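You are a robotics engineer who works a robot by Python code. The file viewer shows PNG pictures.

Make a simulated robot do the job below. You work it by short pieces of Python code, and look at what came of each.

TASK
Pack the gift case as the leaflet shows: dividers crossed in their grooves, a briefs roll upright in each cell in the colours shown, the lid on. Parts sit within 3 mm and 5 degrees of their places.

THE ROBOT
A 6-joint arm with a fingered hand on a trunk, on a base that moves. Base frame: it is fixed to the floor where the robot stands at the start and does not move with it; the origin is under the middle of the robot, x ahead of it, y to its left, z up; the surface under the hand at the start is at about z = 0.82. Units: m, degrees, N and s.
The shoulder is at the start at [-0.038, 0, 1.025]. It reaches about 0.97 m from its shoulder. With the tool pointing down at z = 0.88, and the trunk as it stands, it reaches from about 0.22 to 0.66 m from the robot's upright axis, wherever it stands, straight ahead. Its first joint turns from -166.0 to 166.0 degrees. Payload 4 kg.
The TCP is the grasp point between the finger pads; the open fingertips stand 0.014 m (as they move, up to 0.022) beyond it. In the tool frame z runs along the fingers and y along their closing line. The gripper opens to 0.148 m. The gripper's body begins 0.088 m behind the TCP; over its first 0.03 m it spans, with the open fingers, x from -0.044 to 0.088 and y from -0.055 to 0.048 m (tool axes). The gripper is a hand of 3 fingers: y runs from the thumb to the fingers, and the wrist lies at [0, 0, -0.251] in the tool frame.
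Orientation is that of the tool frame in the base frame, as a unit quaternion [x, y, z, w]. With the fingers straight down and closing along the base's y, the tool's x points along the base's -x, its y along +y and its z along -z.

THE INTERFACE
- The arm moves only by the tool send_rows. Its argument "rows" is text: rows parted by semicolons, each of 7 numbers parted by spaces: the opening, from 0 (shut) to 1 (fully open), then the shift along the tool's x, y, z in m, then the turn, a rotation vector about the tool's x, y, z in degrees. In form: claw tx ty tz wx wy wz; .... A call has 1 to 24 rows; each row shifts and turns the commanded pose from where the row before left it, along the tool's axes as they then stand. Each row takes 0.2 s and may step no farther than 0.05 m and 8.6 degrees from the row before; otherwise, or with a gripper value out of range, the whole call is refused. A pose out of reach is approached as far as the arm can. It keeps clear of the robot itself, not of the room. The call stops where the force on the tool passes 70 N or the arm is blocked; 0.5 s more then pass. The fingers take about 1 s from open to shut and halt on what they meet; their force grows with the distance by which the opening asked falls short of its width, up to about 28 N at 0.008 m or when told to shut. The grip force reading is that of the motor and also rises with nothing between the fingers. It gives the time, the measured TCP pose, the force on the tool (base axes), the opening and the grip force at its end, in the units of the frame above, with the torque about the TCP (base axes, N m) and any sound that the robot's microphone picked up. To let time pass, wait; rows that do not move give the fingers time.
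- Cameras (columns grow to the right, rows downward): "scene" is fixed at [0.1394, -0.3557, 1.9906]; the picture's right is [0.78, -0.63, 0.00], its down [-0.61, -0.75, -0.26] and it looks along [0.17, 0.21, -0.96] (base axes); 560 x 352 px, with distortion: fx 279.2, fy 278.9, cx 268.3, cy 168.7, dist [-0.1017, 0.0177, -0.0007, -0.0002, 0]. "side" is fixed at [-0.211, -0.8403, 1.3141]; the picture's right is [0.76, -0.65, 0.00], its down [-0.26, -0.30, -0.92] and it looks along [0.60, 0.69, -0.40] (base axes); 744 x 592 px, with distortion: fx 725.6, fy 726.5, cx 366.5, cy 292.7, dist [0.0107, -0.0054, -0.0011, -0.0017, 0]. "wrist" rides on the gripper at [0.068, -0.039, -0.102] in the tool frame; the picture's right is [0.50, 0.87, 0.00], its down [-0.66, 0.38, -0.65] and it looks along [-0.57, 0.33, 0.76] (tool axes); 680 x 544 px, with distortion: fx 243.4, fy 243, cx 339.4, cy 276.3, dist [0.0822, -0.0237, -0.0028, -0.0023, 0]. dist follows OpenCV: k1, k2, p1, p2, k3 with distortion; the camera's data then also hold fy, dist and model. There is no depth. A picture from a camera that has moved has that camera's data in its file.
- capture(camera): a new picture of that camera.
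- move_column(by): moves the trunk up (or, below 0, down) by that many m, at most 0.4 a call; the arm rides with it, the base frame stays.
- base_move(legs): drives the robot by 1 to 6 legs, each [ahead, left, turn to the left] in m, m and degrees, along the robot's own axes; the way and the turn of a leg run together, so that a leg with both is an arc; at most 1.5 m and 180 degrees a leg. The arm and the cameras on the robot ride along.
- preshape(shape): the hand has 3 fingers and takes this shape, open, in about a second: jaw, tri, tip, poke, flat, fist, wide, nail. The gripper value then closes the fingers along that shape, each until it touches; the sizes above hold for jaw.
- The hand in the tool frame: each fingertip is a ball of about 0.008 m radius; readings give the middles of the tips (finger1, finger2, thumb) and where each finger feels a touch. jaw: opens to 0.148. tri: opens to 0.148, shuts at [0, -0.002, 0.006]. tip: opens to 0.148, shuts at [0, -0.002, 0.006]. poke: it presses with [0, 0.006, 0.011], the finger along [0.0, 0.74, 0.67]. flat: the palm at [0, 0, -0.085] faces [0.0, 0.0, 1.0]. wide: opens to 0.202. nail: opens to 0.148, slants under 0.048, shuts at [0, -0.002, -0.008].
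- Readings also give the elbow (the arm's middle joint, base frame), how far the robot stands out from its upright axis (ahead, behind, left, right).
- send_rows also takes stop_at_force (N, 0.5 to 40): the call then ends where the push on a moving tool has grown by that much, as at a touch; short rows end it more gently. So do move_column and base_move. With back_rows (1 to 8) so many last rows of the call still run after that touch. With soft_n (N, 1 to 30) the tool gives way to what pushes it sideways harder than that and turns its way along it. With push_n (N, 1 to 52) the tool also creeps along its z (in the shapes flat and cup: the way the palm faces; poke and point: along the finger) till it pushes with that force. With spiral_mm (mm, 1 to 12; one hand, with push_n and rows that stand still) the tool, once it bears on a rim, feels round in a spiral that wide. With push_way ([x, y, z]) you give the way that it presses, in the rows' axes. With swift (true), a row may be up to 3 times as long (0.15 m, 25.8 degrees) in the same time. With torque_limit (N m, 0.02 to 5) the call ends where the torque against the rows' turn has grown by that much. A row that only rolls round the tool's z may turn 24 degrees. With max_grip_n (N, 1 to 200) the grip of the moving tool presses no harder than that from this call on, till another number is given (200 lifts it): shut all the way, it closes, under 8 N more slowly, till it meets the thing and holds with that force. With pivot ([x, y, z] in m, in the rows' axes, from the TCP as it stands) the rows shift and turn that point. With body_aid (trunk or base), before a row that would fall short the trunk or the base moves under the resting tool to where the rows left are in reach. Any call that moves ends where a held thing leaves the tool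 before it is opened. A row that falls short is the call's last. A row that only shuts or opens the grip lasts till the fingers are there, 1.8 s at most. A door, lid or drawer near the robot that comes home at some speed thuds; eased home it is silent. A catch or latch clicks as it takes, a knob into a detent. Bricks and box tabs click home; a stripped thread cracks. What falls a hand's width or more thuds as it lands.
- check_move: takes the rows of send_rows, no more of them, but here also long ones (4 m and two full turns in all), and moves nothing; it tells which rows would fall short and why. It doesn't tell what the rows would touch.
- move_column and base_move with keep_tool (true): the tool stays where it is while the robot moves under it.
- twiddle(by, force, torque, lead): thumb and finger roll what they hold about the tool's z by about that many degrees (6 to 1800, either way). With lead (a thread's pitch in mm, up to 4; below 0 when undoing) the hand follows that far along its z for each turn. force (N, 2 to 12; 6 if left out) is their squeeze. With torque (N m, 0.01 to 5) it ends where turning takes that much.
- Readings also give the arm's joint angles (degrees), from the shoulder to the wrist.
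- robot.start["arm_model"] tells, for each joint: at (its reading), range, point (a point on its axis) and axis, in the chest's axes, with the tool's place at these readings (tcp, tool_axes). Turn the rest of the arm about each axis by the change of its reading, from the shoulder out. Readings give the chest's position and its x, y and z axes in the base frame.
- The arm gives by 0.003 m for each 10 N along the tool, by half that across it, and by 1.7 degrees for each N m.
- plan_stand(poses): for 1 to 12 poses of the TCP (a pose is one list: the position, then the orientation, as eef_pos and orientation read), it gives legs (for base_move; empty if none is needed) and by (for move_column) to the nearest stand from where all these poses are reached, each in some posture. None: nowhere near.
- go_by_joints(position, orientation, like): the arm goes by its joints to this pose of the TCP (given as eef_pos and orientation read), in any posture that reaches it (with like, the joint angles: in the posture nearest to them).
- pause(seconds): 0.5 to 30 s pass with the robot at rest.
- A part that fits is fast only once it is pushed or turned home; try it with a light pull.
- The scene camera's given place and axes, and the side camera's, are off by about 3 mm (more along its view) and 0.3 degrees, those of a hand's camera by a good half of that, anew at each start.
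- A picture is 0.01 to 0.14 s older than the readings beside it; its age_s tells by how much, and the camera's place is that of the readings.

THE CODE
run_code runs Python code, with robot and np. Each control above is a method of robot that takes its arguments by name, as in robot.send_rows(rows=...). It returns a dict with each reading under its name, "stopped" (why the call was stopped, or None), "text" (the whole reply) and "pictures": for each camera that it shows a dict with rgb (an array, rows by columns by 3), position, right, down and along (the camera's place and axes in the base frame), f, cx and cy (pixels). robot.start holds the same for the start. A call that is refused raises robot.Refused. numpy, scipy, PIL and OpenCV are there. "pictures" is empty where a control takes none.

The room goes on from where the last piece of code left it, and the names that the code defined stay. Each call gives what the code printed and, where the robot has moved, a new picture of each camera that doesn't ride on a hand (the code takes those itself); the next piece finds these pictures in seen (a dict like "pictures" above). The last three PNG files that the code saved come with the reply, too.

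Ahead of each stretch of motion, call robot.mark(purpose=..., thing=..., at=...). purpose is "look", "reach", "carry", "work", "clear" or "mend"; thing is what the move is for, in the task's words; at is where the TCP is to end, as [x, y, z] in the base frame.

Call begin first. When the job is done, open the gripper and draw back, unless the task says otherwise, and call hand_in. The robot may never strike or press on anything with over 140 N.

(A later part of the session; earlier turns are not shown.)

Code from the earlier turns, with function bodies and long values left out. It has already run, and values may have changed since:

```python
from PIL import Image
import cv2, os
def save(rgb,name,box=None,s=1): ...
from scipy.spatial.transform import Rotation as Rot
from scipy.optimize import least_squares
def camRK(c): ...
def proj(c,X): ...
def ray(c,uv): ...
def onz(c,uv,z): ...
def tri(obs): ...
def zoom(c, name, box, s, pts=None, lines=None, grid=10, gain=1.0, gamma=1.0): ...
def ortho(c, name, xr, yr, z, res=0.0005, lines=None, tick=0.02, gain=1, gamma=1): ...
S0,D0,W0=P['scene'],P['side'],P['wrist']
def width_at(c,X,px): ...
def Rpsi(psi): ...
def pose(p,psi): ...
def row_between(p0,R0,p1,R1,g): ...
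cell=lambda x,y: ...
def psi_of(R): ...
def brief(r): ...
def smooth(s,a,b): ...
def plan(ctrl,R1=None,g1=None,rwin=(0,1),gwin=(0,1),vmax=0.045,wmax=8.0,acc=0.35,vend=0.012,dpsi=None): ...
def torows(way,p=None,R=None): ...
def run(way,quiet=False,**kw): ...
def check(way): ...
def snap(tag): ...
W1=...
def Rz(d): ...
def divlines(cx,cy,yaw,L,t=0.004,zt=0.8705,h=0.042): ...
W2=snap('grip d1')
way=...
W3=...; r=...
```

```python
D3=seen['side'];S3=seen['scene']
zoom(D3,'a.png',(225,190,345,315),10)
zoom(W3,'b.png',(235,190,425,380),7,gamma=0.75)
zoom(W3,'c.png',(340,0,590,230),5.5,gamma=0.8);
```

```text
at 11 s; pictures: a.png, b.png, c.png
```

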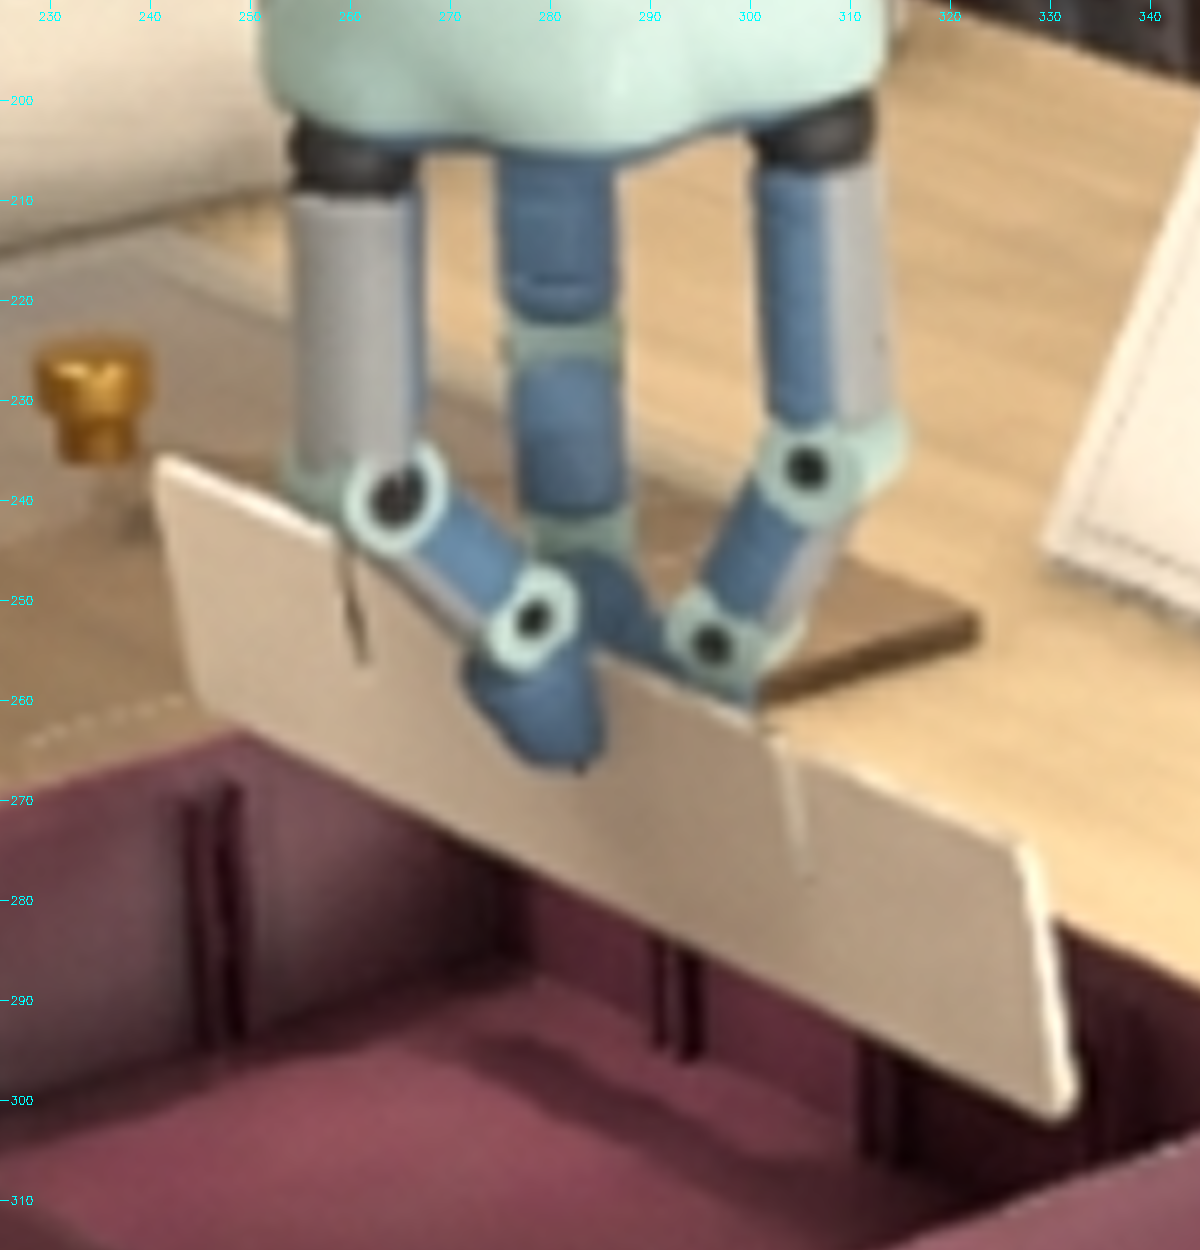

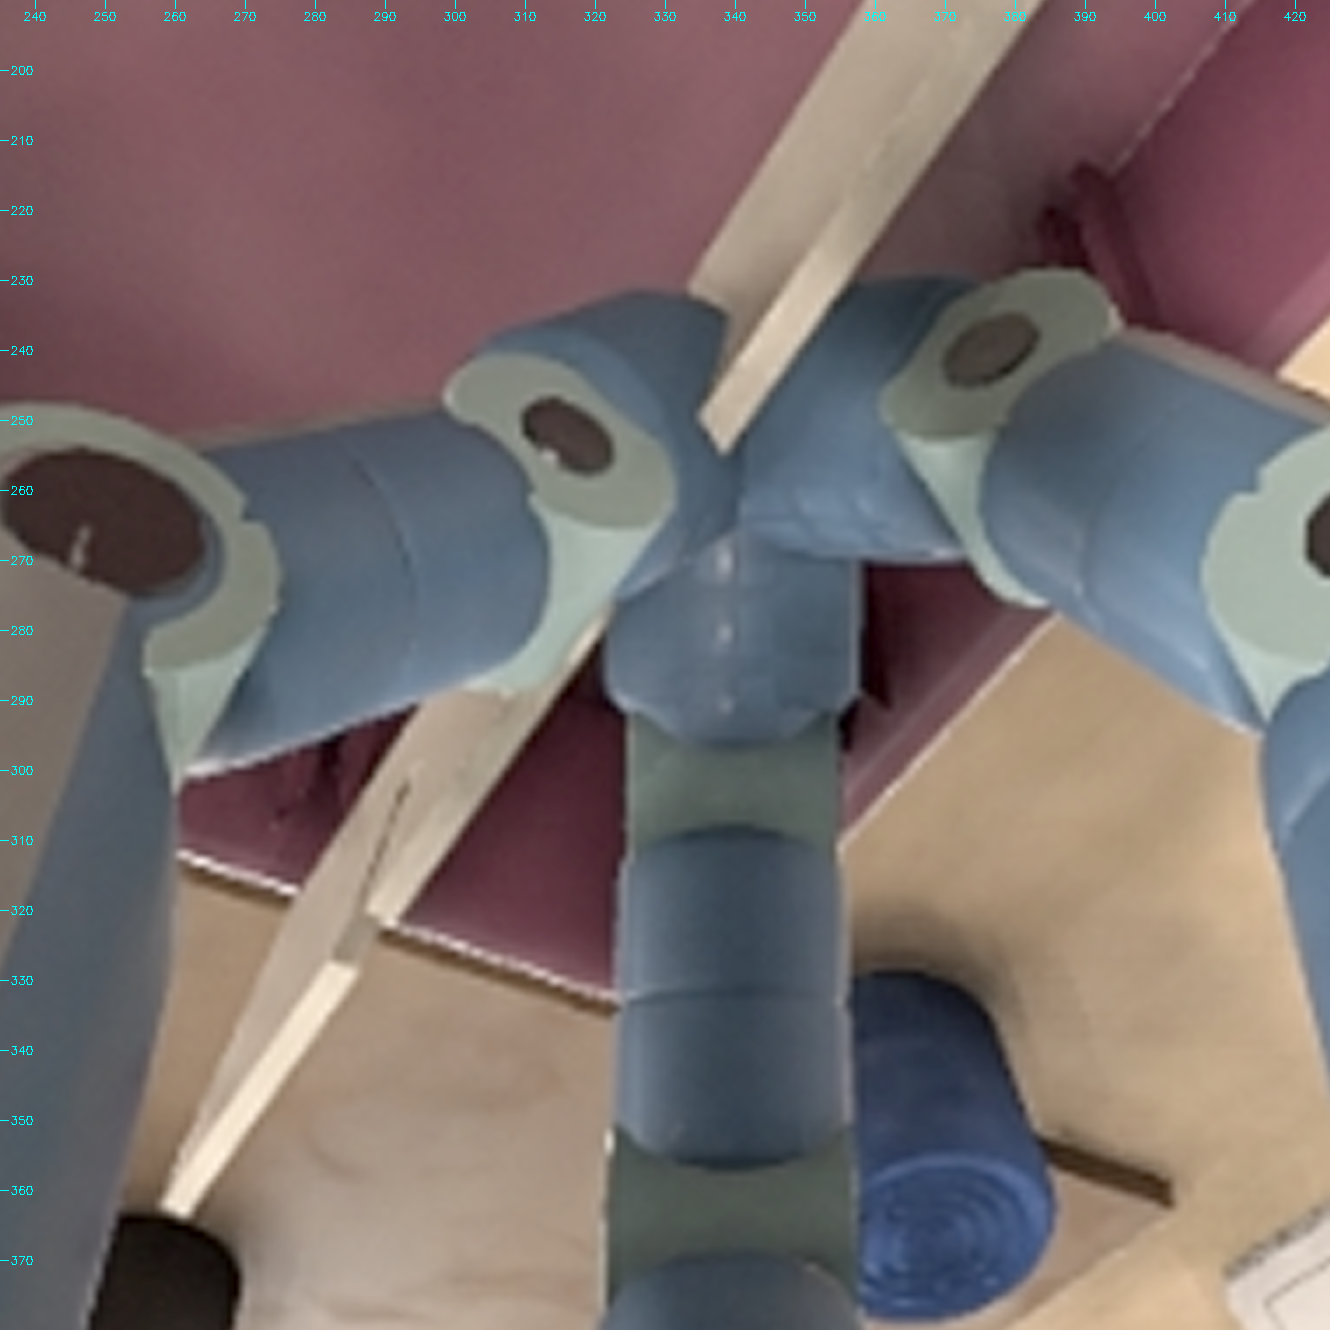

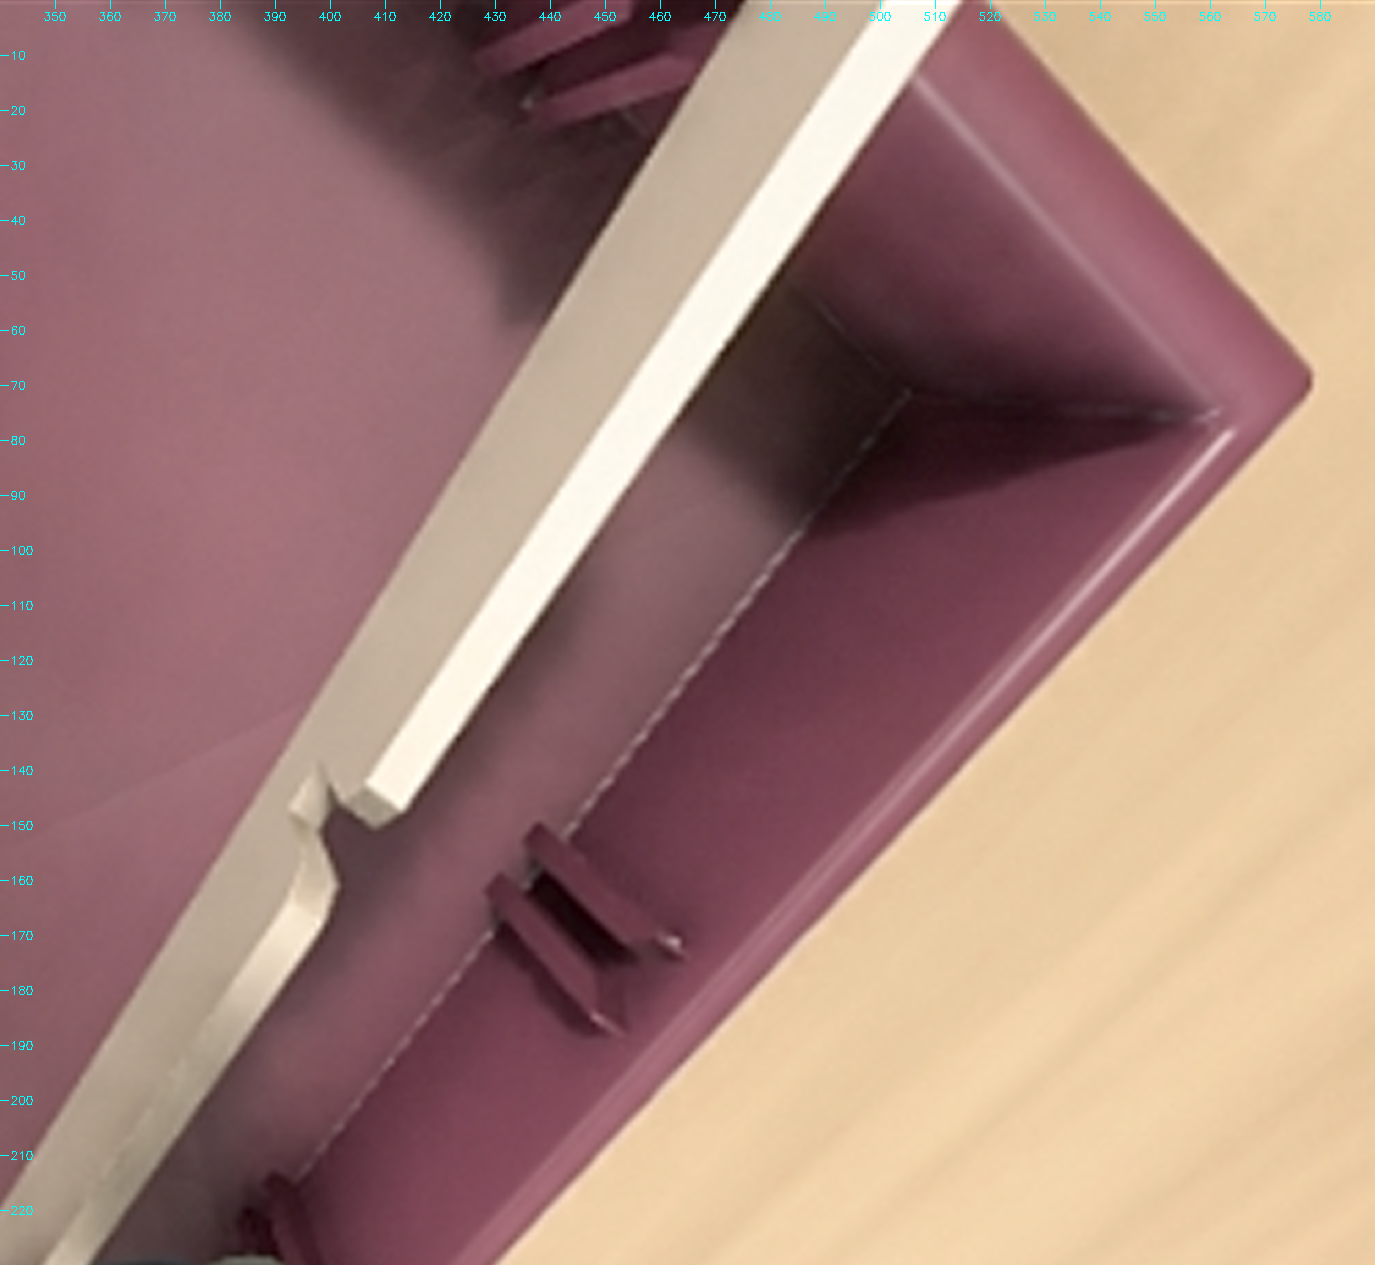

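```python
from scipy.ndimage import map_coordinates, gaussian_filter1d
def corr(c,m,dv=None):
    R,K,d,p=camRK(c)
    p2=p+R.T@m[:3];R2=Rot.from_rotvec(m[3:6]).as_matrix()@R
    if dv is not None:
        p2=p2+dv[:3];R2=R2@Rot.from_rotvec(dv[3:6]).as_matrix()
    o=dict(c);o['position']=p2;o['right'],o['down'],o['along']=R2;return o
def edge_pts(c,A,B,n=20,mode='abs',search=2.5,minG=4,tw=1.5):
    # mode: 'abs' strongest colour edge; a 3D point: that side is the brighter one; ('ridge',) bright line
    img=c.setdefault('_f',np.asarray(c['rgb']).astype(np.float32)) if False else np.asarray(c['rgb']).astype(np.float32)
    A=np.array(A,float);B=np.array(B,float);out=[]
    ss=np.arange(-search-2,search+2.01,0.25)
    for t in (np.arange(n)+0.5)/n:
        X=A+(B-A)*t
        if (X-c['position'])@c['along']<0.02: continue
        q,q2=proj(c,[X,X+(B-A)*1e-3]);T=q2-q;T/=np.linalg.norm(T);N=np.array([-T[1],T[0]])
        if not(4<q[0]<img.shape[1]-5 and 4<q[1]<img.shape[0]-5): continue
        pts=q+ss[:,None,None]*N+np.linspace(-tw,tw,5)[None,:,None]*T
        pr=np.stack([map_coordinates(img[...,k],[pts[...,1],pts[...,0]],order=1,mode='nearest').mean(1) for k in range(3)],1)
        pr=255*(pr/255)**1.0
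        g=gaussian_filter1d(pr,2.0,axis=0,order=1)*4
        if isinstance(mode,str) and mode=='abs': sc=np.linalg.norm(g,axis=1)/1.732
        elif isinstance(mode,str) and mode=='ridge': sc=-gaussian_filter1d(pr.mean(1),3.0,order=2)*16
        else:
            sg=np.sign((proj(c,X+np.array(mode)*1e-3)-q)@N);sc=g.mean(1)*sg
        ok=np.where(np.abs(ss)<=search)[0];i=ok[np.argmax(sc[ok])]
        if sc[i]<minG or i in(ok[0],ok[-1]): continue
        dd=0.5*(sc[i-1]-sc[i+1])/(sc[i-1]-2*sc[i]+sc[i+1])
        out.append(q+N*(ss[i]+0.25*dd))
    return np.array(out).reshape(-1,2)
def camrays(c,uv):
    R,K,d,p=camRK(c)
    if len(uv)==0: return np.zeros((0,3))
    return ray(c,uv)[1]@R.T
def line_res(R,p,f,rays,A,B):
    n=np.cross(A-p,B-p);n/=np.linalg.norm(n);return f*(rays@(R@n))
class Fit:
    def __init__(s): s.x={};s.x0={};s.sig={};s.views={};s.feats=[];s.pts=[]
    def par(s,k,v,sig): s.x[k]=np.array(v,float);s.x0[k]=np.array(v,float);s.sig[k]=np.broadcast_to(np.array(sig,float),s.x[k].shape).copy()
    def view(s,name,c,mount,noise=True):
        s.views[name]=(c,mount,camRK(c))
        if noise: s.par('v_'+name,np.zeros(6),[3e-4]*3+[8e-4]*3)
    def cam(s,name,x=None):
        x=x or s.x;c,m,_=s.views[name];return corr(c,x[m],x.get('v_'+name))
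    def Rp(s,name,x):
        c,m,(R,K,d,p)=s.views[name];m=x[m];dv=x.get('v_'+name)
        p2=p+R.T@m[:3];R2=cv2.Rodrigues(m[3:6])[0]@R
        if dv is not None: p2=p2+dv[:3];R2=R2@cv2.Rodrigues(dv[3:6])[0]
        return R2,p2,K[0,0]
    def edge(s,view,fn,t=(0.03,0.97),mode='abs',n=20,w=1.0,tag=''): s.feats.append(dict(view=view,fn=fn,t=t,mode=mode,n=n,w=w,tag=tag,uv=None))
    def point(s,view,fn,uv,w=1.0,tag=''): s.pts.append(dict(view=view,fn=fn,uv=np.array(uv,float),ray=camrays(s.views[view][0],[uv])[0],w=w,tag=tag))
    def measure(s,search=2.5,only=None):
        for f in s.feats:
            if only and not only(f): continue
            c=s.cam(f['view']);A,B=f['fn'](s.x)
            f['uv']=edge_pts(c,A+(B-A)*f['t'][0],A+(B-A)*f['t'][1],f['n'],f['mode'],search);f['rays']=camrays(c,f['uv'])
    def res(s,x,only=None):
        cams={};out=[]
        for f in s.feats:
            if f['uv'] is None or len(f['uv'])==0 or (only and not only(f)): continue
            if f['view'] not in cams: cams[f['view']]=s.Rp(f['view'],x)
            R,p,ff=cams[f['view']];f['r']=line_res(R,p,ff,f['rays'],*f['fn'](x));out.append(f['r']*f['w']/0.5)
        for f in s.pts:
            if only and not only(f): continue
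            if f['view'] not in cams: cams[f['view']]=s.Rp(f['view'],x)
            R,p,ff=cams[f['view']];Y=R@(f['fn'](x)-p);Y/=np.linalg.norm(Y);f['r']=ff*(Y-f['ray']);out.append(f['r']*f['w']/0.5)
        return np.concatenate(out)
    def solve(s,keys=None,only=None,show=True):
        keys=keys or list(s.x);sz=[len(s.x[k]) for k in keys]
        def un(v):
            x=dict(s.x);i=0
            for k,n in zip(keys,sz): x[k]=s.x0[k]+v[i:i+n]*s.sig[k];i+=n
            return x
        def F(v):
            r=s.res(un(v),only);return np.r_[np.sign(r)*np.sqrt(np.log1p(r*r)+1e-30),v]
        v0=np.concatenate([(s.x[k]-s.x0[k])/s.sig[k] for k in keys])
        o=least_squares(F,v0,method='lm',max_nfev=3000);s.x=un(o.x);s.res(s.x,only)
        C=np.linalg.inv(o.jac.T@o.jac);sd=np.sqrt(np.diag(C));i=0
        for k,n in zip(keys,sz):
            if show and (show is True or k in show): print(k,np.round(s.x[k],5),'+-',np.round(sd[i:i+n]*s.sig[k],4))
            i+=n
    def report(s,only=None):
        for f in s.feats:
            if f['uv'] is not None and (not only or only(f)): print(f['view'],f['tag'],len(f['uv']),'%.2f %.2f'%(np.median(f['r']),np.std(f['r'])) if len(f['uv']) else '',end=' | ')
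        for f in s.pts:
            if not only or only(f): print(f['view'],f['tag'],'%.2f'%np.linalg.norm(f['r']),end=' | ')
        print()
    def show(s,view,name,box,sc,lines=None,**kw):
        o=zoom(s.cam(view),None,box,sc,lines=lines,**kw)
        for f in s.feats+s.pts:
            if f['view']==view and f['uv'] is not None:
                for q in np.reshape(f['uv'],(-1,2)): cv2.circle(o,(int((q[0]-box[0])*sc*16),int((q[1]-box[1])*sc*16)),28,(255,0,0),-1,cv2.LINE_AA,4)
        Image.fromarray(o).save(name)
F=Fit()
F.par('wm',np.zeros(6),[0.0018]*3+[0.003]*3);F.par('dm',np.zeros(6),[0.003,0.003,0.005]+[0.005]*3);F.par('sm',np.zeros(6),[0.003,0.003,0.005]+[0.005]*3)
for n,c in [('W0',W0),('W1',W1),('W2',W2),('W3',W3)]: F.view(n,c,'wm')
F.view('D0',D0,'dm',False);F.view('S0',S0,'sm',False);F.view('D3',D3,'dm',False);F.view('S3',S3,'sm',False)
F.par('case',[0.3388,0.016,0.75],[0.01,0.01,2]);F.par('cd',[0.090,0.1175,0.877,0.82,0.005,0.824],[0.003,0.003,0.004,0.003,0.002,0.003]) # half x, half y, rim z, table z, wall, floor z
def CP(x,u,v,z,key='case'): c=x[key];return np.array([c[0],c[1],0])+Rz(c[2])@np.array([u,v,z])
def ccorner(sx,sy,lev,key='case'):
    def fn(x):
        hx,hy,zt,z0,w,zf=x['cd']
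        if lev=='top': return CP(x,sx*hx,sy*hy,zt,key)
        if lev=='bot': return CP(x,sx*hx,sy*hy,z0,key)
        if lev=='itop': return CP(x,sx*(hx-w),sy*(hy-w),zt,key)
        return CP(x,sx*(hx-w),sy*(hy-w),zf,key)
    return fn
def seg(a,b): return lambda x:(a(x),b(x))
cc=ccorner
def caselines(x,key='case'):
    o=[[cc(a,b,l,key)(x) for a,b in[(-1,-1),(-1,1),(1,1),(1,-1),(-1,-1)]] for l in('top','itop','floor')]
    hx,hy,zt,z0,w,zf=x['cd']
    for u in(-0.0285,0.0285):
        for s_ in(-1,1): o.append([CP(x,u,s_*(hy-w-0.003),zf,key),CP(x,u,s_*(hy-w-0.003),zf+0.042,key)])
    for v in(-0.057,0,0.057):
        for s_ in(-1,1): o.append([CP(x,s_*(hx-w-0.003),v,zf,key),CP(x,s_*(hx-w-0.003),v,zf+0.042,key)])
    return o
for v,uvs in {'D0':{(-1,1):(179.3,283.3),(1,1):(274,256),(1,-1):(366,298)},'S0':{(-1,1):(217,136),(1,1):(249,111.5),(1,-1):(283.3,150.5),(-1,-1):(252,178.5)},'W0':{(-1,1):(450.7,6),(1,1):(351.5,179.3),(1,-1):(158.3,62)},'W3':{(1,1):(579.5,69)}}.items():
    for k,uv in uvs.items(): F.point(v,cc(*k,'top'),uv,0.4,'corner')
F.point('W3',cc(1,1,'floor'),(505.5,71.3),1,'floorc');F.point('W3',cc(1,1,'itop'),(564,75),0.5,'itopc');F.point('W0',cc(1,-1,'floor'),(186.8,58.8),1,'floorc')
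for k,uv in {(-1,1):(182.7,316),(-1,-1):(268.5,371.3),(1,-1):(366,331.7)}.items(): F.point('D0',cc(*k,'bot'),uv,0.5,'bot')
F.solve(['case','cd'])
F.show('W3','a.png',(100,0,600,360),2.8,lines=caselines(F.x),gamma=0.7,grid=20)
```

```text
case [0.3384 0.0158 0.6161] +- [0.0006 0.0005 0.1976]
cd [0.0895 0.1171 0.8768 0.8205 0.0046 0.8242] +- [0.0006 0.0006 0.0011 0.001  0.0007 0.0019]
at 11 s; pictures: a.png
```

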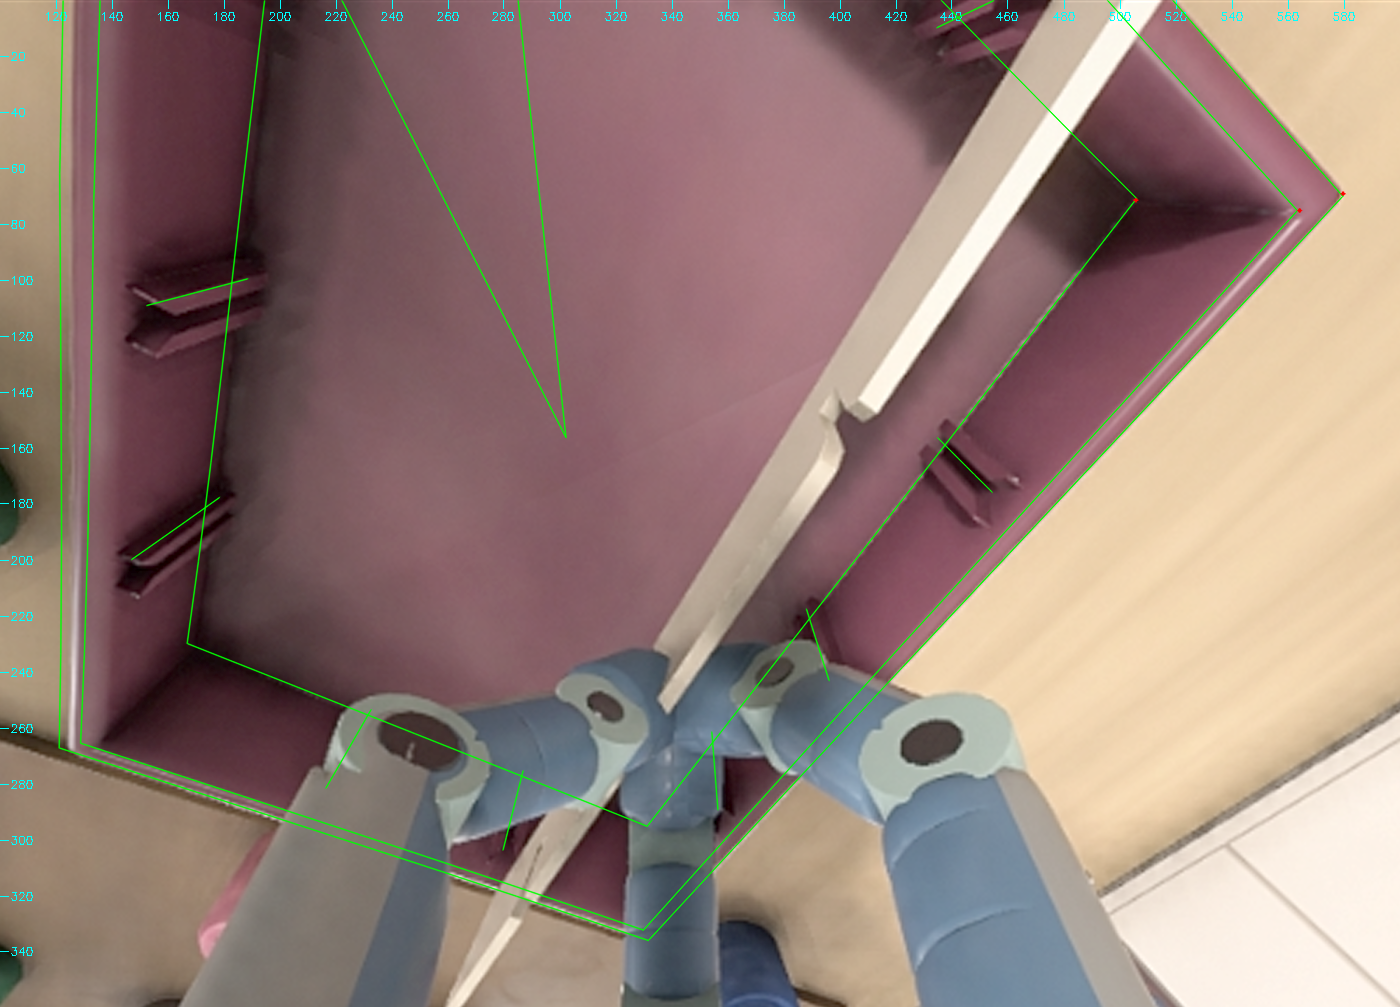

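```python
F.point('W3',cc(-1,-1,'top'),(125.5,269.5),0.4,'corner')
def addcase(v,edges,key='case',w=1.0):
    for a,b,t in edges:
        out=np.array([a[0]+b[0],a[1]+b[1],0])/2.
        F.edge(v,seg(cc(*a,'top',key),cc(*b,'top',key)),t,mode=tuple(out),n=20,w=w,tag='rim%s'%(out[:2].astype(int),))
NL,FL,FR,NR=(-1,1),(1,1),(1,-1),(-1,-1)
addcase('W0',[(NL,FL,(0.03,0.97)),(FL,FR,(0.03,0.97)),(FR,NR,(0.03,0.25))])
addcase('W3',[(NL,FL,(0.8,0.98)),(FL,FR,(0.02,0.45)),(NR,FR,(0.03,0.3)),(NL,NR,(0.3,0.97))])
addcase('D0',[(NL,FL,(0.05,0.95)),(FL,FR,(0.3,0.95))])
addcase('S0',[(NL,FL,(0.1,0.9)),(FL,FR,(0.1,0.9)),(NR,FR,(0.1,0.9))],w=0.5)
F.edge('D0',seg(cc(*NL,'bot'),cc(*NR,'bot')),(0.03,0.5),mode=(-1,0,0),tag='bot');F.edge('D0',seg(cc(*NR,'bot'),cc(*FR,'bot')),(0.05,0.45),mode=(0,-1,0),tag='bot')
F.edge('D0',seg(cc(*NL,'bot'),cc(*NL,'top')),(0.1,0.9),mode=(-1,1,0),n=8,tag='v');F.edge('D0',seg(cc(*FR,'bot'),cc(*FR,'top')),(0.1,0.9),mode=(1,-1,0),n=8,tag='v')
F.solve(['case','cd','wm'],only=lambda f:f in F.pts if False else 'ray' in f,show=False) if False else None
# rack dividers
F.par('dd',[0.8715,0.003,0.111,0.0825,0.057],[0.003,0.001,0.003,0.003,0.001]) # top z, thickness, half long, half short, pitch
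for i in range(5): F.par('d%d'%i,[0.169+0.0421*i,0.3484+0.0006*i,0.65],[0.005,0.005,1.5])
def DP(i,u,v,dz=0): return lambda x:np.array([x['d%d'%i][0],x['d%d'%i][1],x['dd'][0]+dz])+Rz(x['d%d'%i][2])@np.array([u*x['dd'][1]/2,v(x) if callable(v) else v,0])
def addtop(v,i,spans,n=8):
    for a,b in spans:
        for s_ in(-1,1): F.edge(v,seg(DP(i,s_,a),DP(i,s_,b)),(0,1),mode=(-s_,0,0),n=n,tag='d%d'%i)
LS=[(-0.105,-0.063),(-0.051,-0.006),(0.006,0.051),(0.063,0.105)]
addtop('W0',0,LS[1:3]);addtop('W0',1,LS);addtop('W0',2,[(-0.075,0.075)],16);addtop('W0',3,[(-0.075,-0.058),(0.055,0.075)],4);addtop('W0',4,[(-0.075,-0.055)],4)
addtop('W1',0,[LS[0],LS[2],LS[3]]);addtop('W1',1,[LS[3],(0.03,0.051),(-0.105,-0.097)],6);addtop('W1',2,[(0.037,0.076),(-0.075,-0.01)]);addtop('W1',3,[(0.045,0.076),(-0.075,-0.03)]);addtop('W1',4,[(0.025,0.076),(-0.076,-0.062)])
addtop('W2',1,[LS[3],(0.035,0.051),(-0.105,-0.096)],6);addtop('W2',2,[(0.028,0.076),(-0.075,-0.03)]);addtop('W2',3,[(0.01,0.076)]);addtop('W2',4,[(-0.008,0.07)])
for i in range(5): F.edge('D0',seg(DP(i,0,-0.075),DP(i,0,0.04 if i==0 else 0.075)),(0,1),mode='ridge',n=14,tag='d%d'%i)
sl=lambda k:(lambda x:k*x['dd'][4])
for k,(a,b) in {1:((86,246.3),(635.5,127.5)),0:((99.3,254.3),(611,101)),-1:((114,263.3),(583,70))}.items():
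    F.point('D0',DP(1,0,sl(k)),a,0.7,'slot');F.point('W0',DP(1,0,sl(k)),b,0.7,'slot')
for k,(a,b) in {0:((75,259.8),(653,59.5)),-1:((89,269.5),(625,22))}.items():
    F.point('D0',DP(0,0,sl(k)),a,0.7,'slot');F.point('W0',DP(0,0,sl(k)),b,0.7,'slot')
def fromortho(c,px,py,z,xr=0.37,yr=0.49,res=0.0002): return proj(c,[xr-py*res,yr-px*res,z])
for i,k,px,py in [(1,1,427,799),(0,1,431,1009),(0,0,716,1005),(0,-1,1000,1001)]: F.point('W1',DP(i,0,sl(k)),fromortho(W1,px,py,0.8705),1.5,'slot')
for i,k,px,py in [(1,1,427,798),(1,0,707,794)]: F.point('W2',DP(i,0,sl(k)),fromortho(W2,px,py,0.8725),1.5,'slot')
for i,k,px,py in [(1,1,414,803),(1,0,699,799),(1,-1,984,795),(0,1,416,1013),(0,0,702,1009),(0,-1,987,1005)]: F.point('W0',DP(i,0,sl(k)),fromortho(W0,px,py,0.8705),1.0,'slot2')
import time;t0=time.time()
F.measure(7,only=lambda f:f['tag'].startswith('rim') and f['view']=='W3');F.measure(3,only=lambda f:not(f['tag'].startswith('rim') and f['view']=='W3'))
F.solve(show=False);F.measure(2.0);F.solve();F.report();print(time.time()-t0)
F.show('W3','a.png',(100,0,600,360),2.8,lines=caselines(F.x)[3:],gamma=0.7,grid=20)
```

```text
wm [ 0.0003 -0.0012 -0.0009  0.0048  0.0006  0.0007] +- [0.0006 0.0009 0.001  0.0014 0.0016 0.0011]
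dm [-0.0004  0.0013 -0.0008 -0.0013 -0.002  -0.0019] +- [0.002  0.0019 0.0025 0.0017 0.0019 0.0014]
sm [ 0.0016  0.0015 -0.0076  0.0017 -0.0029 -0.0006] +- [0.0027 0.0027 0.0044 0.0024 0.0023 0.0046]
v_W0 [ 0.     -0.     -0.0003  0.0002  0.0001 -0.0002] +- [0.0003 0.0003 0.0003 0.0008 0.0008 0.0007]
v_W1 [ 0.0004  0.0001  0.0001  0.0001  0.0005 -0.0004] +- [0.0002 0.0002 0.0002 0.0007 0.0007 0.0007]
v_W2 [-0.0005 -0.     -0.0001 -0.0002 -0.0001  0.0004] +- [0.0002 0.0003 0.0002 0.0007 0.0007 0.0007]
v_W3 [0.0001 0.     0.0002 0.0003 0.     0.0002] +- [0.0003 0.0003 0.0003 0.0008 0.0008 0.0008]
case [0.3394 0.0161 0.8413] +- [0.0004 0.0005 0.1053]
cd [0.0892 0.1178 0.8761 0.8195 0.005  0.8239] +- [0.0002 0.0002 0.0012 0.0012 0.0006 0.0019]
dd [0.8716 0.0032 0.111  0.0825 0.0568] +- [0.0012 0.0001 0.003  0.003  0.0002]
d0 [0.1692 0.3478 0.8093] +- [0.0005 0.0005 0.0924]
d1 [0.2111 0.3487 0.8614] +- [0.0005 0.0005 0.0896]
d2 [0.2531 0.3496 0.9166] +- [0.0005 0.005  0.1154]
d3 [0.2951 0.3502 0.8989] +- [0.0005 0.005  0.1345]
d4 [0.3371 0.3508 0.9111] +- [0.0005 0.005  0.1676]
W0 rim[0 1] 20 -0.06 0.04 | W0 rim[1 0] 15 -0.03 0.16 | W0 rim[ 0 -1] 20 -0.06 0.08 | W3 rim[0 1] 20 0.00 0.03 | W3 rim[1 0] 20 -0.00 0.05 | W3 rim[ 0 -1] 20 -0.02 0.08 | W3 rim[-1  0] 15 -0.01 0.45 | D0 rim[0 1] 20 0.06 0.13 | D0 rim[1 0] 20 -0.07 0.07 | S0 rim[0 1] 20 0.38 0.06 | S0 rim[1 0] 20 0.09 0.37 | S0 rim[ 0 -1] 20 -0.58 0.28 | D0 bot 20 -0.05 0.08 | D0 bot 20 0.06 0.13 | D0 v 8 -0.20 0.10 | D0 v 8 -0.11 0.03 | W0 d0 8 -0.01 0.01 | W0 d0 8 -0.00 0.01 | W0 d0 8 -0.05 0.01 | W0 d0 8 -0.05 0.02 | W0 d1 8 0.00 0.02 | W0 d1 8 0.02 0.01 | W0 d1 8 -0.00 0.02 | W0 d1 8 0.01 0.01 | W0 d1 8 -0.02 0.02 | W0 d1 8 -0.02 0.01 | W0 d1 8 -0.04 0.01 | W0 d1 8 -0.03 0.02 | W0 d2 16 -0.00 0.02 | W0 d2 16 0.03 0.02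 | W0 d3 4 0.01 0.01 | W0 d3 4 0.11 0.05 | W0 d3 4 0.08 0.02 | W0 d3 4 0.15 0.10 | W0 d4 4 -0.14 0.05 | W0 d4 4 0.17 0.00 | W1 d0 8 -0.03 0.02 | W1 d0 8 0.06 0.04 | W1 d0 8 0.01 0.04 | W1 d0 8 -0.04 0.04 | W1 d0 8 0.14 0.04 | W1 d0 8 -0.06 0.02 | W1 d1 6 0.01 0.03 | W1 d1 6 -0.04 0.02 | W1 d1 6 0.06 0.07 | W1 d1 6 -0.01 0.05 | W1 d1 6 -0.11 0.02 | W1 d1 6 -0.07 0.04 | W1 d2 8 -0.08 0.05 | W1 d2 8 0.05 0.03 | W1 d2 8 -0.03 0.05 | W1 d2 8 0.01 0.07 | W1 d3 8 -0.06 0.03 | W1 d3 8 0.07 0.03 | W1 d3 8 -0.00 0.02 | W1 d3 8 -0.01 0.05 | W1 d4 8 -0.08 0.02 | W1 d4 8 0.14 0.02 | W1 d4 8 -0.10 0.03 | W1 d4 8 0.13 0.03 | W2 d1 6 0.14 0.03 | W2 d1 6 -0.04 0.04 | W2 d1 6 0.12 0.02 | W2 d1 6 -0.02 0.10 | W2 d1 6 0.08 0.03 | W2 d1 6 0.06 0.01 | W2 d2 8 -0.03 0.02 | W2 d2 8 -0.03 0.03 | W2 d2 8 0.04 0.02 | W2 d2 8 0.00 0.03 | W2 d3 8 -0.08 0.03 | W2 d3 8 -0.01 0.02 | W2 d4 8 -0.07 0.05 | W2 d4 8 0.03 0.05 | D0 d0 14 0.03 0.04 | D0 d1 14 0.00 0.05 | D0 d2 14 -0.01 0.04 | D0 d3 14 -0.03 0.06 | D0 d4 14 -0.03 0.04 | D0 corner 0.46 | D0 corner 0.20 | D0 corner 0.28 | S0 corner 1.20 | S0 corner 1.03 | S0 corner 0.60 | S0 corner 2.77 | W0 corner 0.11 | W0 corner 0.67 | W0 corner 0.28 | W3 corner 0.39 | W3 floorc 0.65 | W3 itopc 0.79 | W0 floorc 0.34 | D0 bot 0.46 | D0 bot 0.68 | D0 bot 0.77 | W3 corner 1.22 | D0 slot 0.18 | W0 slot 0.52 | D0 slot 0.21 | W0 slot 0.23 | D0 slot 0.46 | W0 slot 0.40 | D0 slot 0.56 | W0 slot 0.19 | D0 slot 0.24 | W0 slot 0.41 | W1 slot 0.31 | W1 slot 0.20 | W1 slot 0.06 | W1 slot 0.08 | W2 slot 0.13 | W2 slot 0.13 | W0 slot2 0.10 | W0 slot2 0.11 | W0 slot2 0.13 | W0 slot2 0.14 | W0 slot2 0.07 | W0 slot2 0.09 | 
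15.622019529342651
at 11 s; pictures: a.png
```

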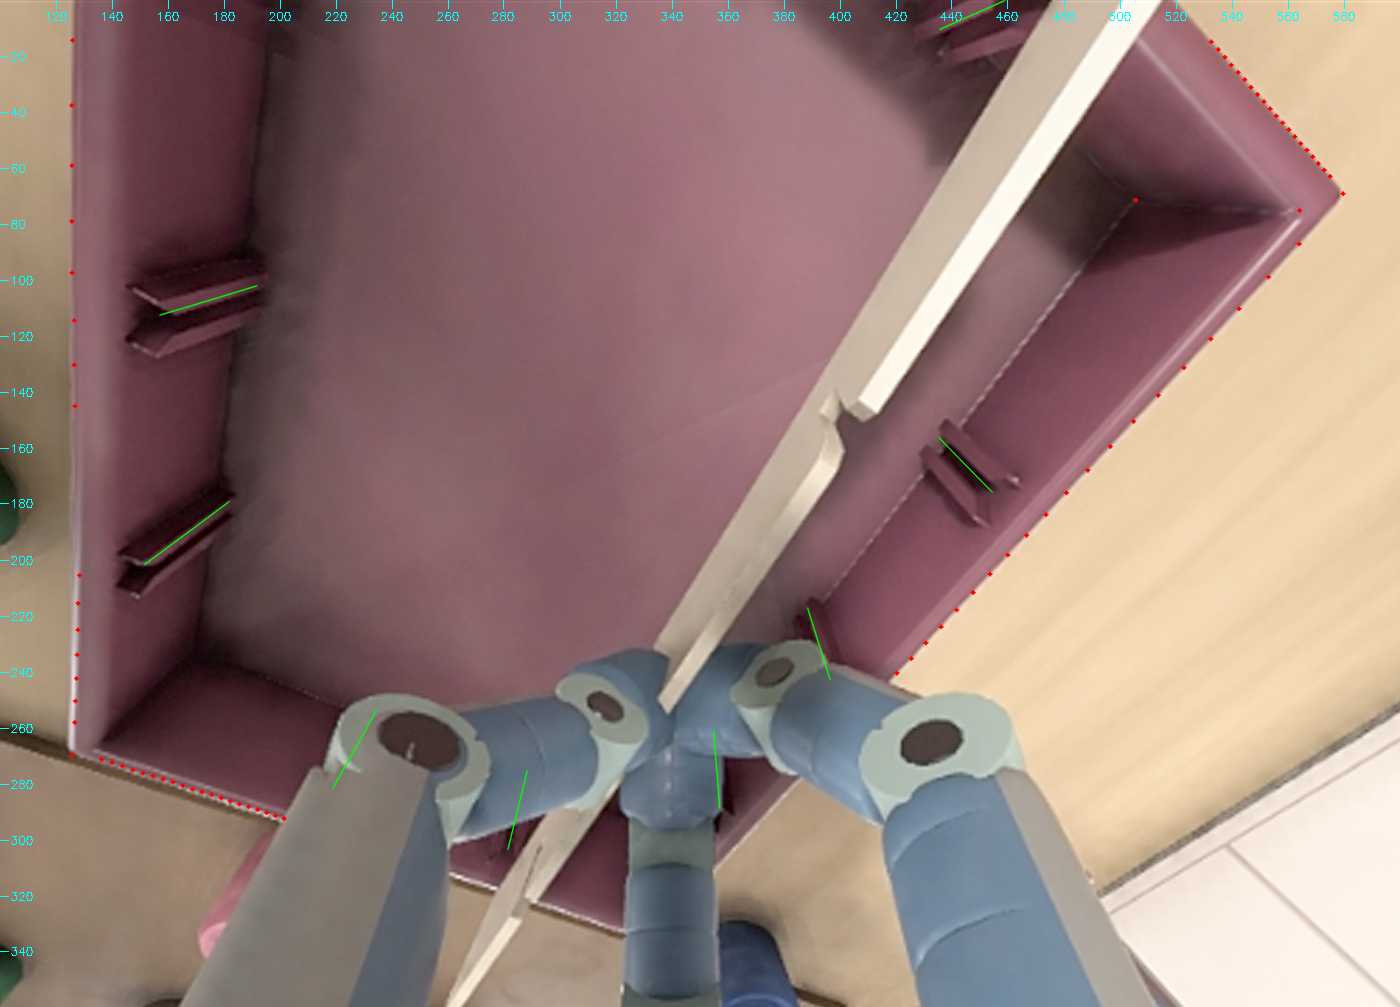

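```python
F.par('dh',[0.042,0.0035],[0.002,0.001])   # height, chamfer
def HP(key,u,v,w):  # u: -1/0/1 across the thickness, v along the length, w: 0 top, 1 bottom
    return lambda x:x[key][:3]+Rz(x[key][5])@cv2.Rodrigues(np.radians([x[key][3],x[key][4],0.]))[0]@np.array([u*x['dd'][1]/2,v(x) if callable(v) else v,-w*x['dh'][0]])
hl=lambda s_,i=2:(lambda x:s_*x['dd'][i])
def heldlines(key,i=2,x=None):
    x=x or F.x
    return [[HP(key,u,hl(a,i),w)(x) for a,w in[(-1,0),(1,0),(1,1),(-1,1),(-1,0)]] for u in(-1,1)]
F.par('h1',[0.3685,0.0161,0.927,0,-10,0.7],[0.01,0.01,0.01,5,15,5])
for k,uv in {1:(403,155.5),-1:(287.3,324.7)}.items(): F.point('W3',HP('h1',0,sl(k),0),uv,0.7,'hslot')
F.point('W3',HP('h1',0,sl(1),0.5),(396.3,145),0.7,'hslotb')
for k,uv in {1:(259,244.5),-1:(302,263)}.items(): F.point('D3',HP('h1',0,sl(k),0),uv,0.5,'hslot')
for k,uv in {1:(261.3,256),-1:(305.7,277.8)}.items(): F.point('D3',HP('h1',-1,sl(k),0.5),uv,0.5,'hslot')
F.point('D3',HP('h1',0,hl(-1),1),(332.3,302.3),0.3,'hc');F.point('D3',HP('h1',0,hl(-1),0),(327.5,274.3),0.3,'hc');F.point('D3',HP('h1',0,hl(1),0),(240.8,235.5),0.3,'hc')
hv=lambda f:f['tag'].startswith('h')
F.solve(['h1'],only=hv)
for a,b in [(0.063,0.105),(0.007,0.02),(-0.105,-0.064)]:
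    for s_ in(-1,1): F.edge('W3',seg(HP('h1',s_,a,0),HP('h1',s_,b,0)),(0,1),mode=(-s_,0,0),n=8,tag='htop')
F.edge('W3',seg(HP('h1',1,0.01,0),HP('h1',1,0.05,0)),(0,1),mode=(-1,0,0),n=8,tag='htop')
F.edge('W3',seg(HP('h1',-1,0.012,1),HP('h1',-1,0.105,1)),(0,1),mode=(1,0,0),n=16,tag='hbot')
F.edge('W3',seg(HP('h1',-1,-0.095,1),HP('h1',-1,-0.075,1)),(0,1),mode=(1,0,0),n=6,tag='hbot')
F.edge('D3',seg(HP('h1',-1,-0.1,1),HP('h1',-1,0.09,1)),(0,1),mode=(0,0,1),n=20,tag='hbot')
F.edge('D3',seg(HP('h1',1,hl(-1),0.3),HP('h1',1,hl(-1),0.85)),(0,1),mode=(0,1,0),n=8,tag='hend')
F.edge('D3',seg(HP('h1',-1,hl(1),0.15),HP('h1',-1,hl(1),0.7)),(0,1),mode=(0,-1,0),n=8,tag='hend')
F.edge('D3',seg(HP('h1',0,0.065,0),HP('h1',0,0.105,0)),(0,1),mode='ridge',n=8,tag='htop')
for it in range(2): F.measure(3 if it==0 else 2,only=hv);F.solve(['h1','dh','dd'],show=it==1)
F.report(hv)
F.show('W3','a.png',(235,0,545,380),3.5,lines=heldlines('h1'),gamma=0.8,grid=20)
F.show('D3','b.png',(225,215,345,315),10,lines=heldlines('h1'))
```

```text
h1 [ 0.3634  0.0174  0.9293 -0.2883 -5.9999  0.9397] +- [0.0004 0.0003 0.0006 0.5569 1.5751 0.3173]
h1 [ 0.3632  0.0174  0.9289 -0.1    -7.781   0.7674] +- [0.0001 0.0002 0.0004 0.2184 0.1654 0.0693]
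dh [0.0439 0.0035] +- [0.0005 0.001 ]
dd [0.8716 0.0031 0.1121 0.0825 0.0568] +- [0.     0.     0.0004 0.003  0.0001]
W3 htop 6 0.08 0.03 | W3 htop 7 -0.07 0.04 | W3 htop 8 0.10 0.07 | W3 htop 8 -0.07 0.02 | W3 htop 7 0.08 0.41 | W3 htop 8 -0.02 0.03 | W3 htop 8 -0.08 0.04 | W3 hbot 16 0.02 0.03 | W3 hbot 6 -0.04 0.03 | D3 hbot 20 -0.02 0.08 | D3 hend 8 -0.02 0.06 | D3 hend 8 -0.04 0.06 | D3 htop 8 0.02 0.06 | W3 hslot 0.54 | W3 hslot 0.90 | W3 hslotb 1.57 | D3 hslot 0.88 | D3 hslot 2.44 | D3 hslot 1.51 | D3 hslot 0.27 | D3 hc 0.29 | D3 hc 0.88 | D3 hc 0.50 |
at 11 s; pictures: a.png, b.png
```

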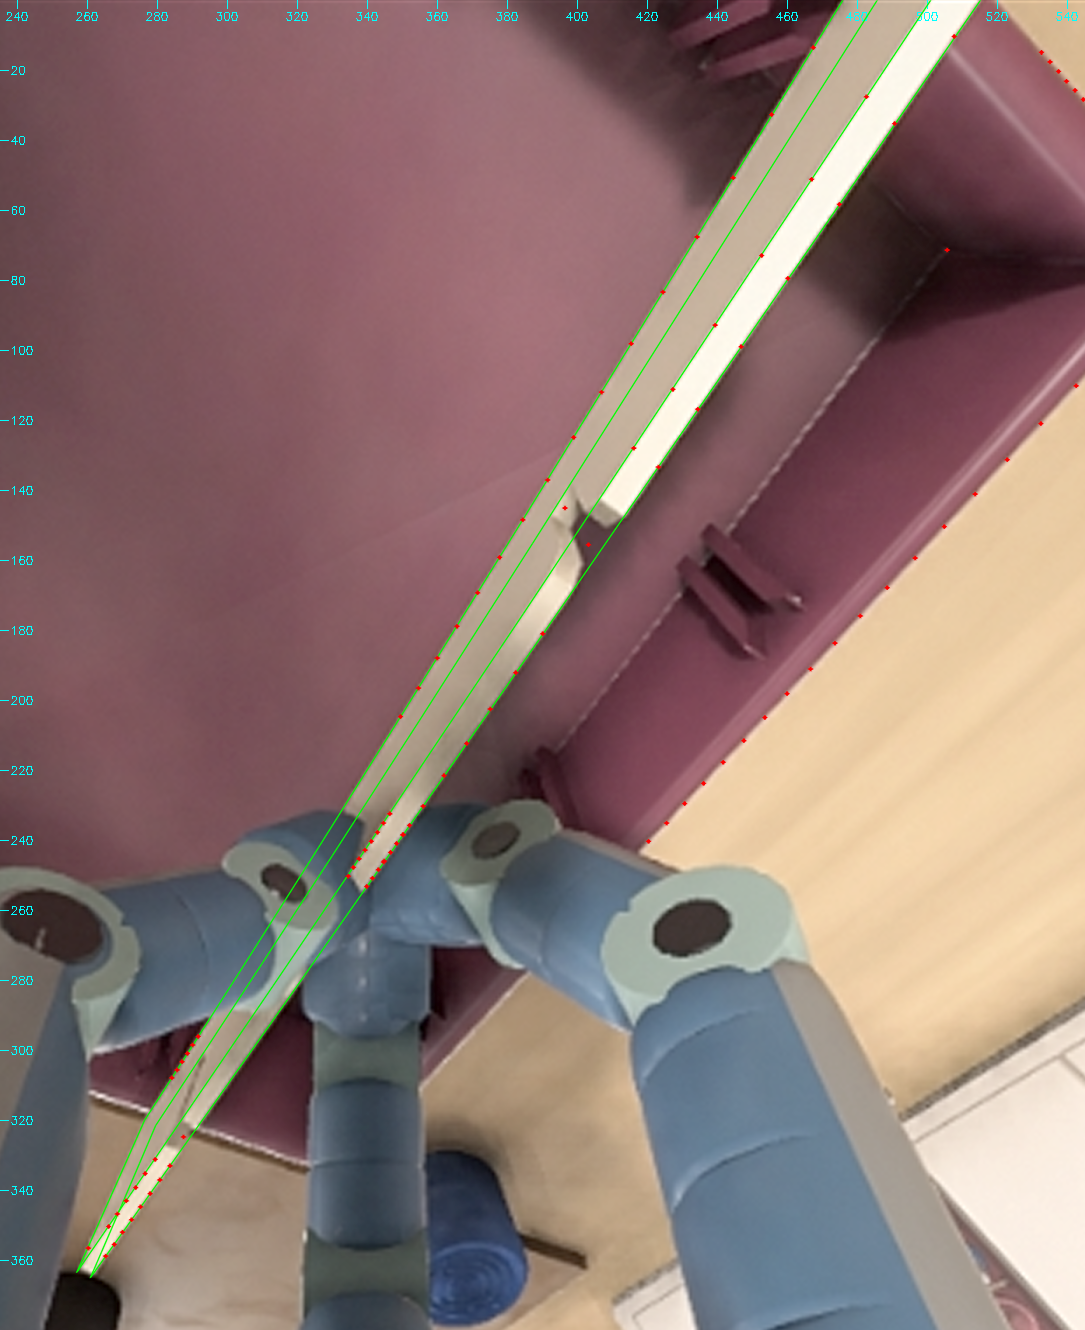

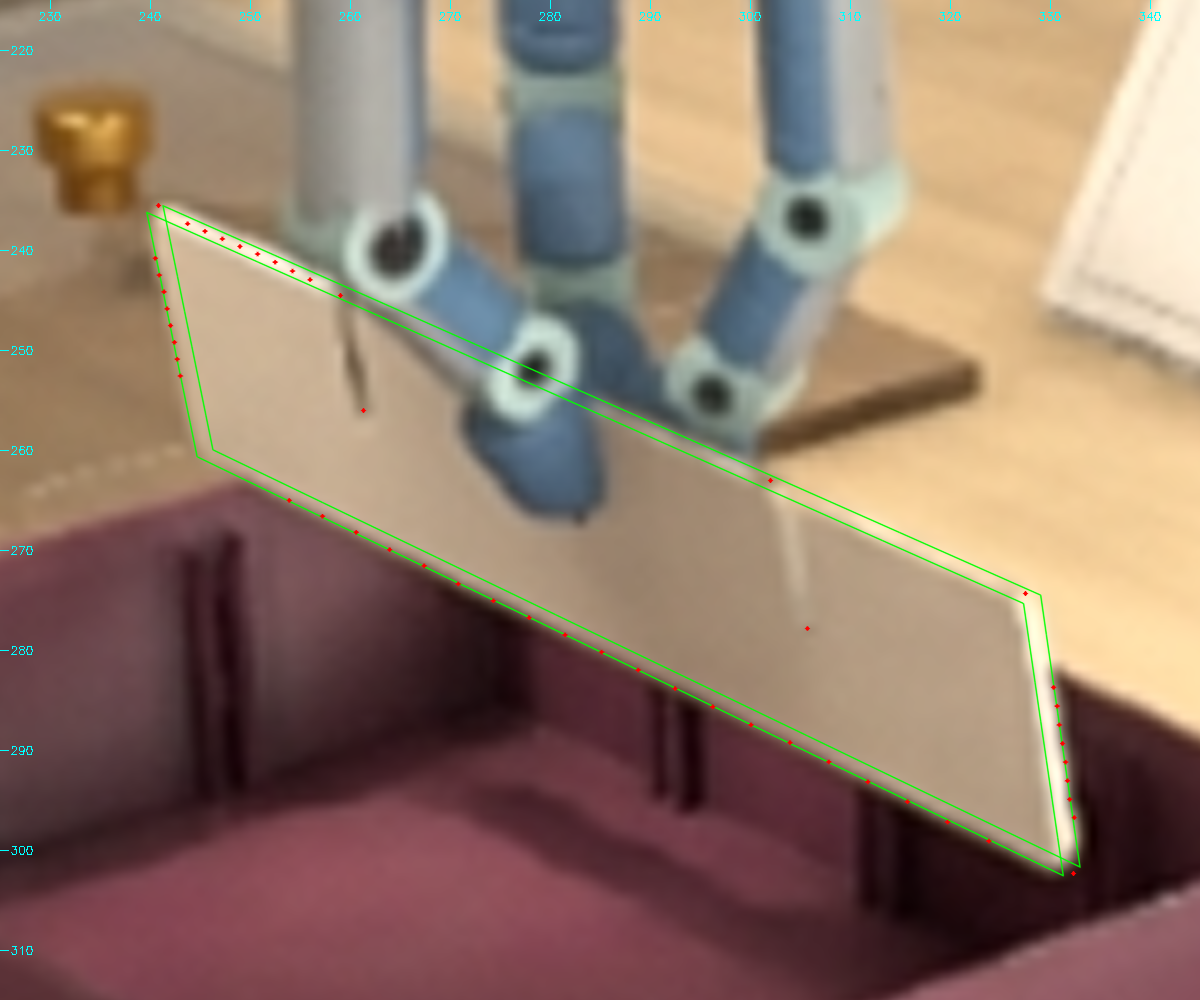

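```python
zoom(W3,'a.png',(135,80,205,220),9,gamma=0.55,grid=5)
zoom(W3,'b.png',(415,140,475,195),16,gamma=0.6,grid=5)
zoom(W3,'c.png',(415,0,485,35),16,gamma=0.6,grid=5);
```

```text
at 11 s; pictures: a.png, b.png, c.png
```

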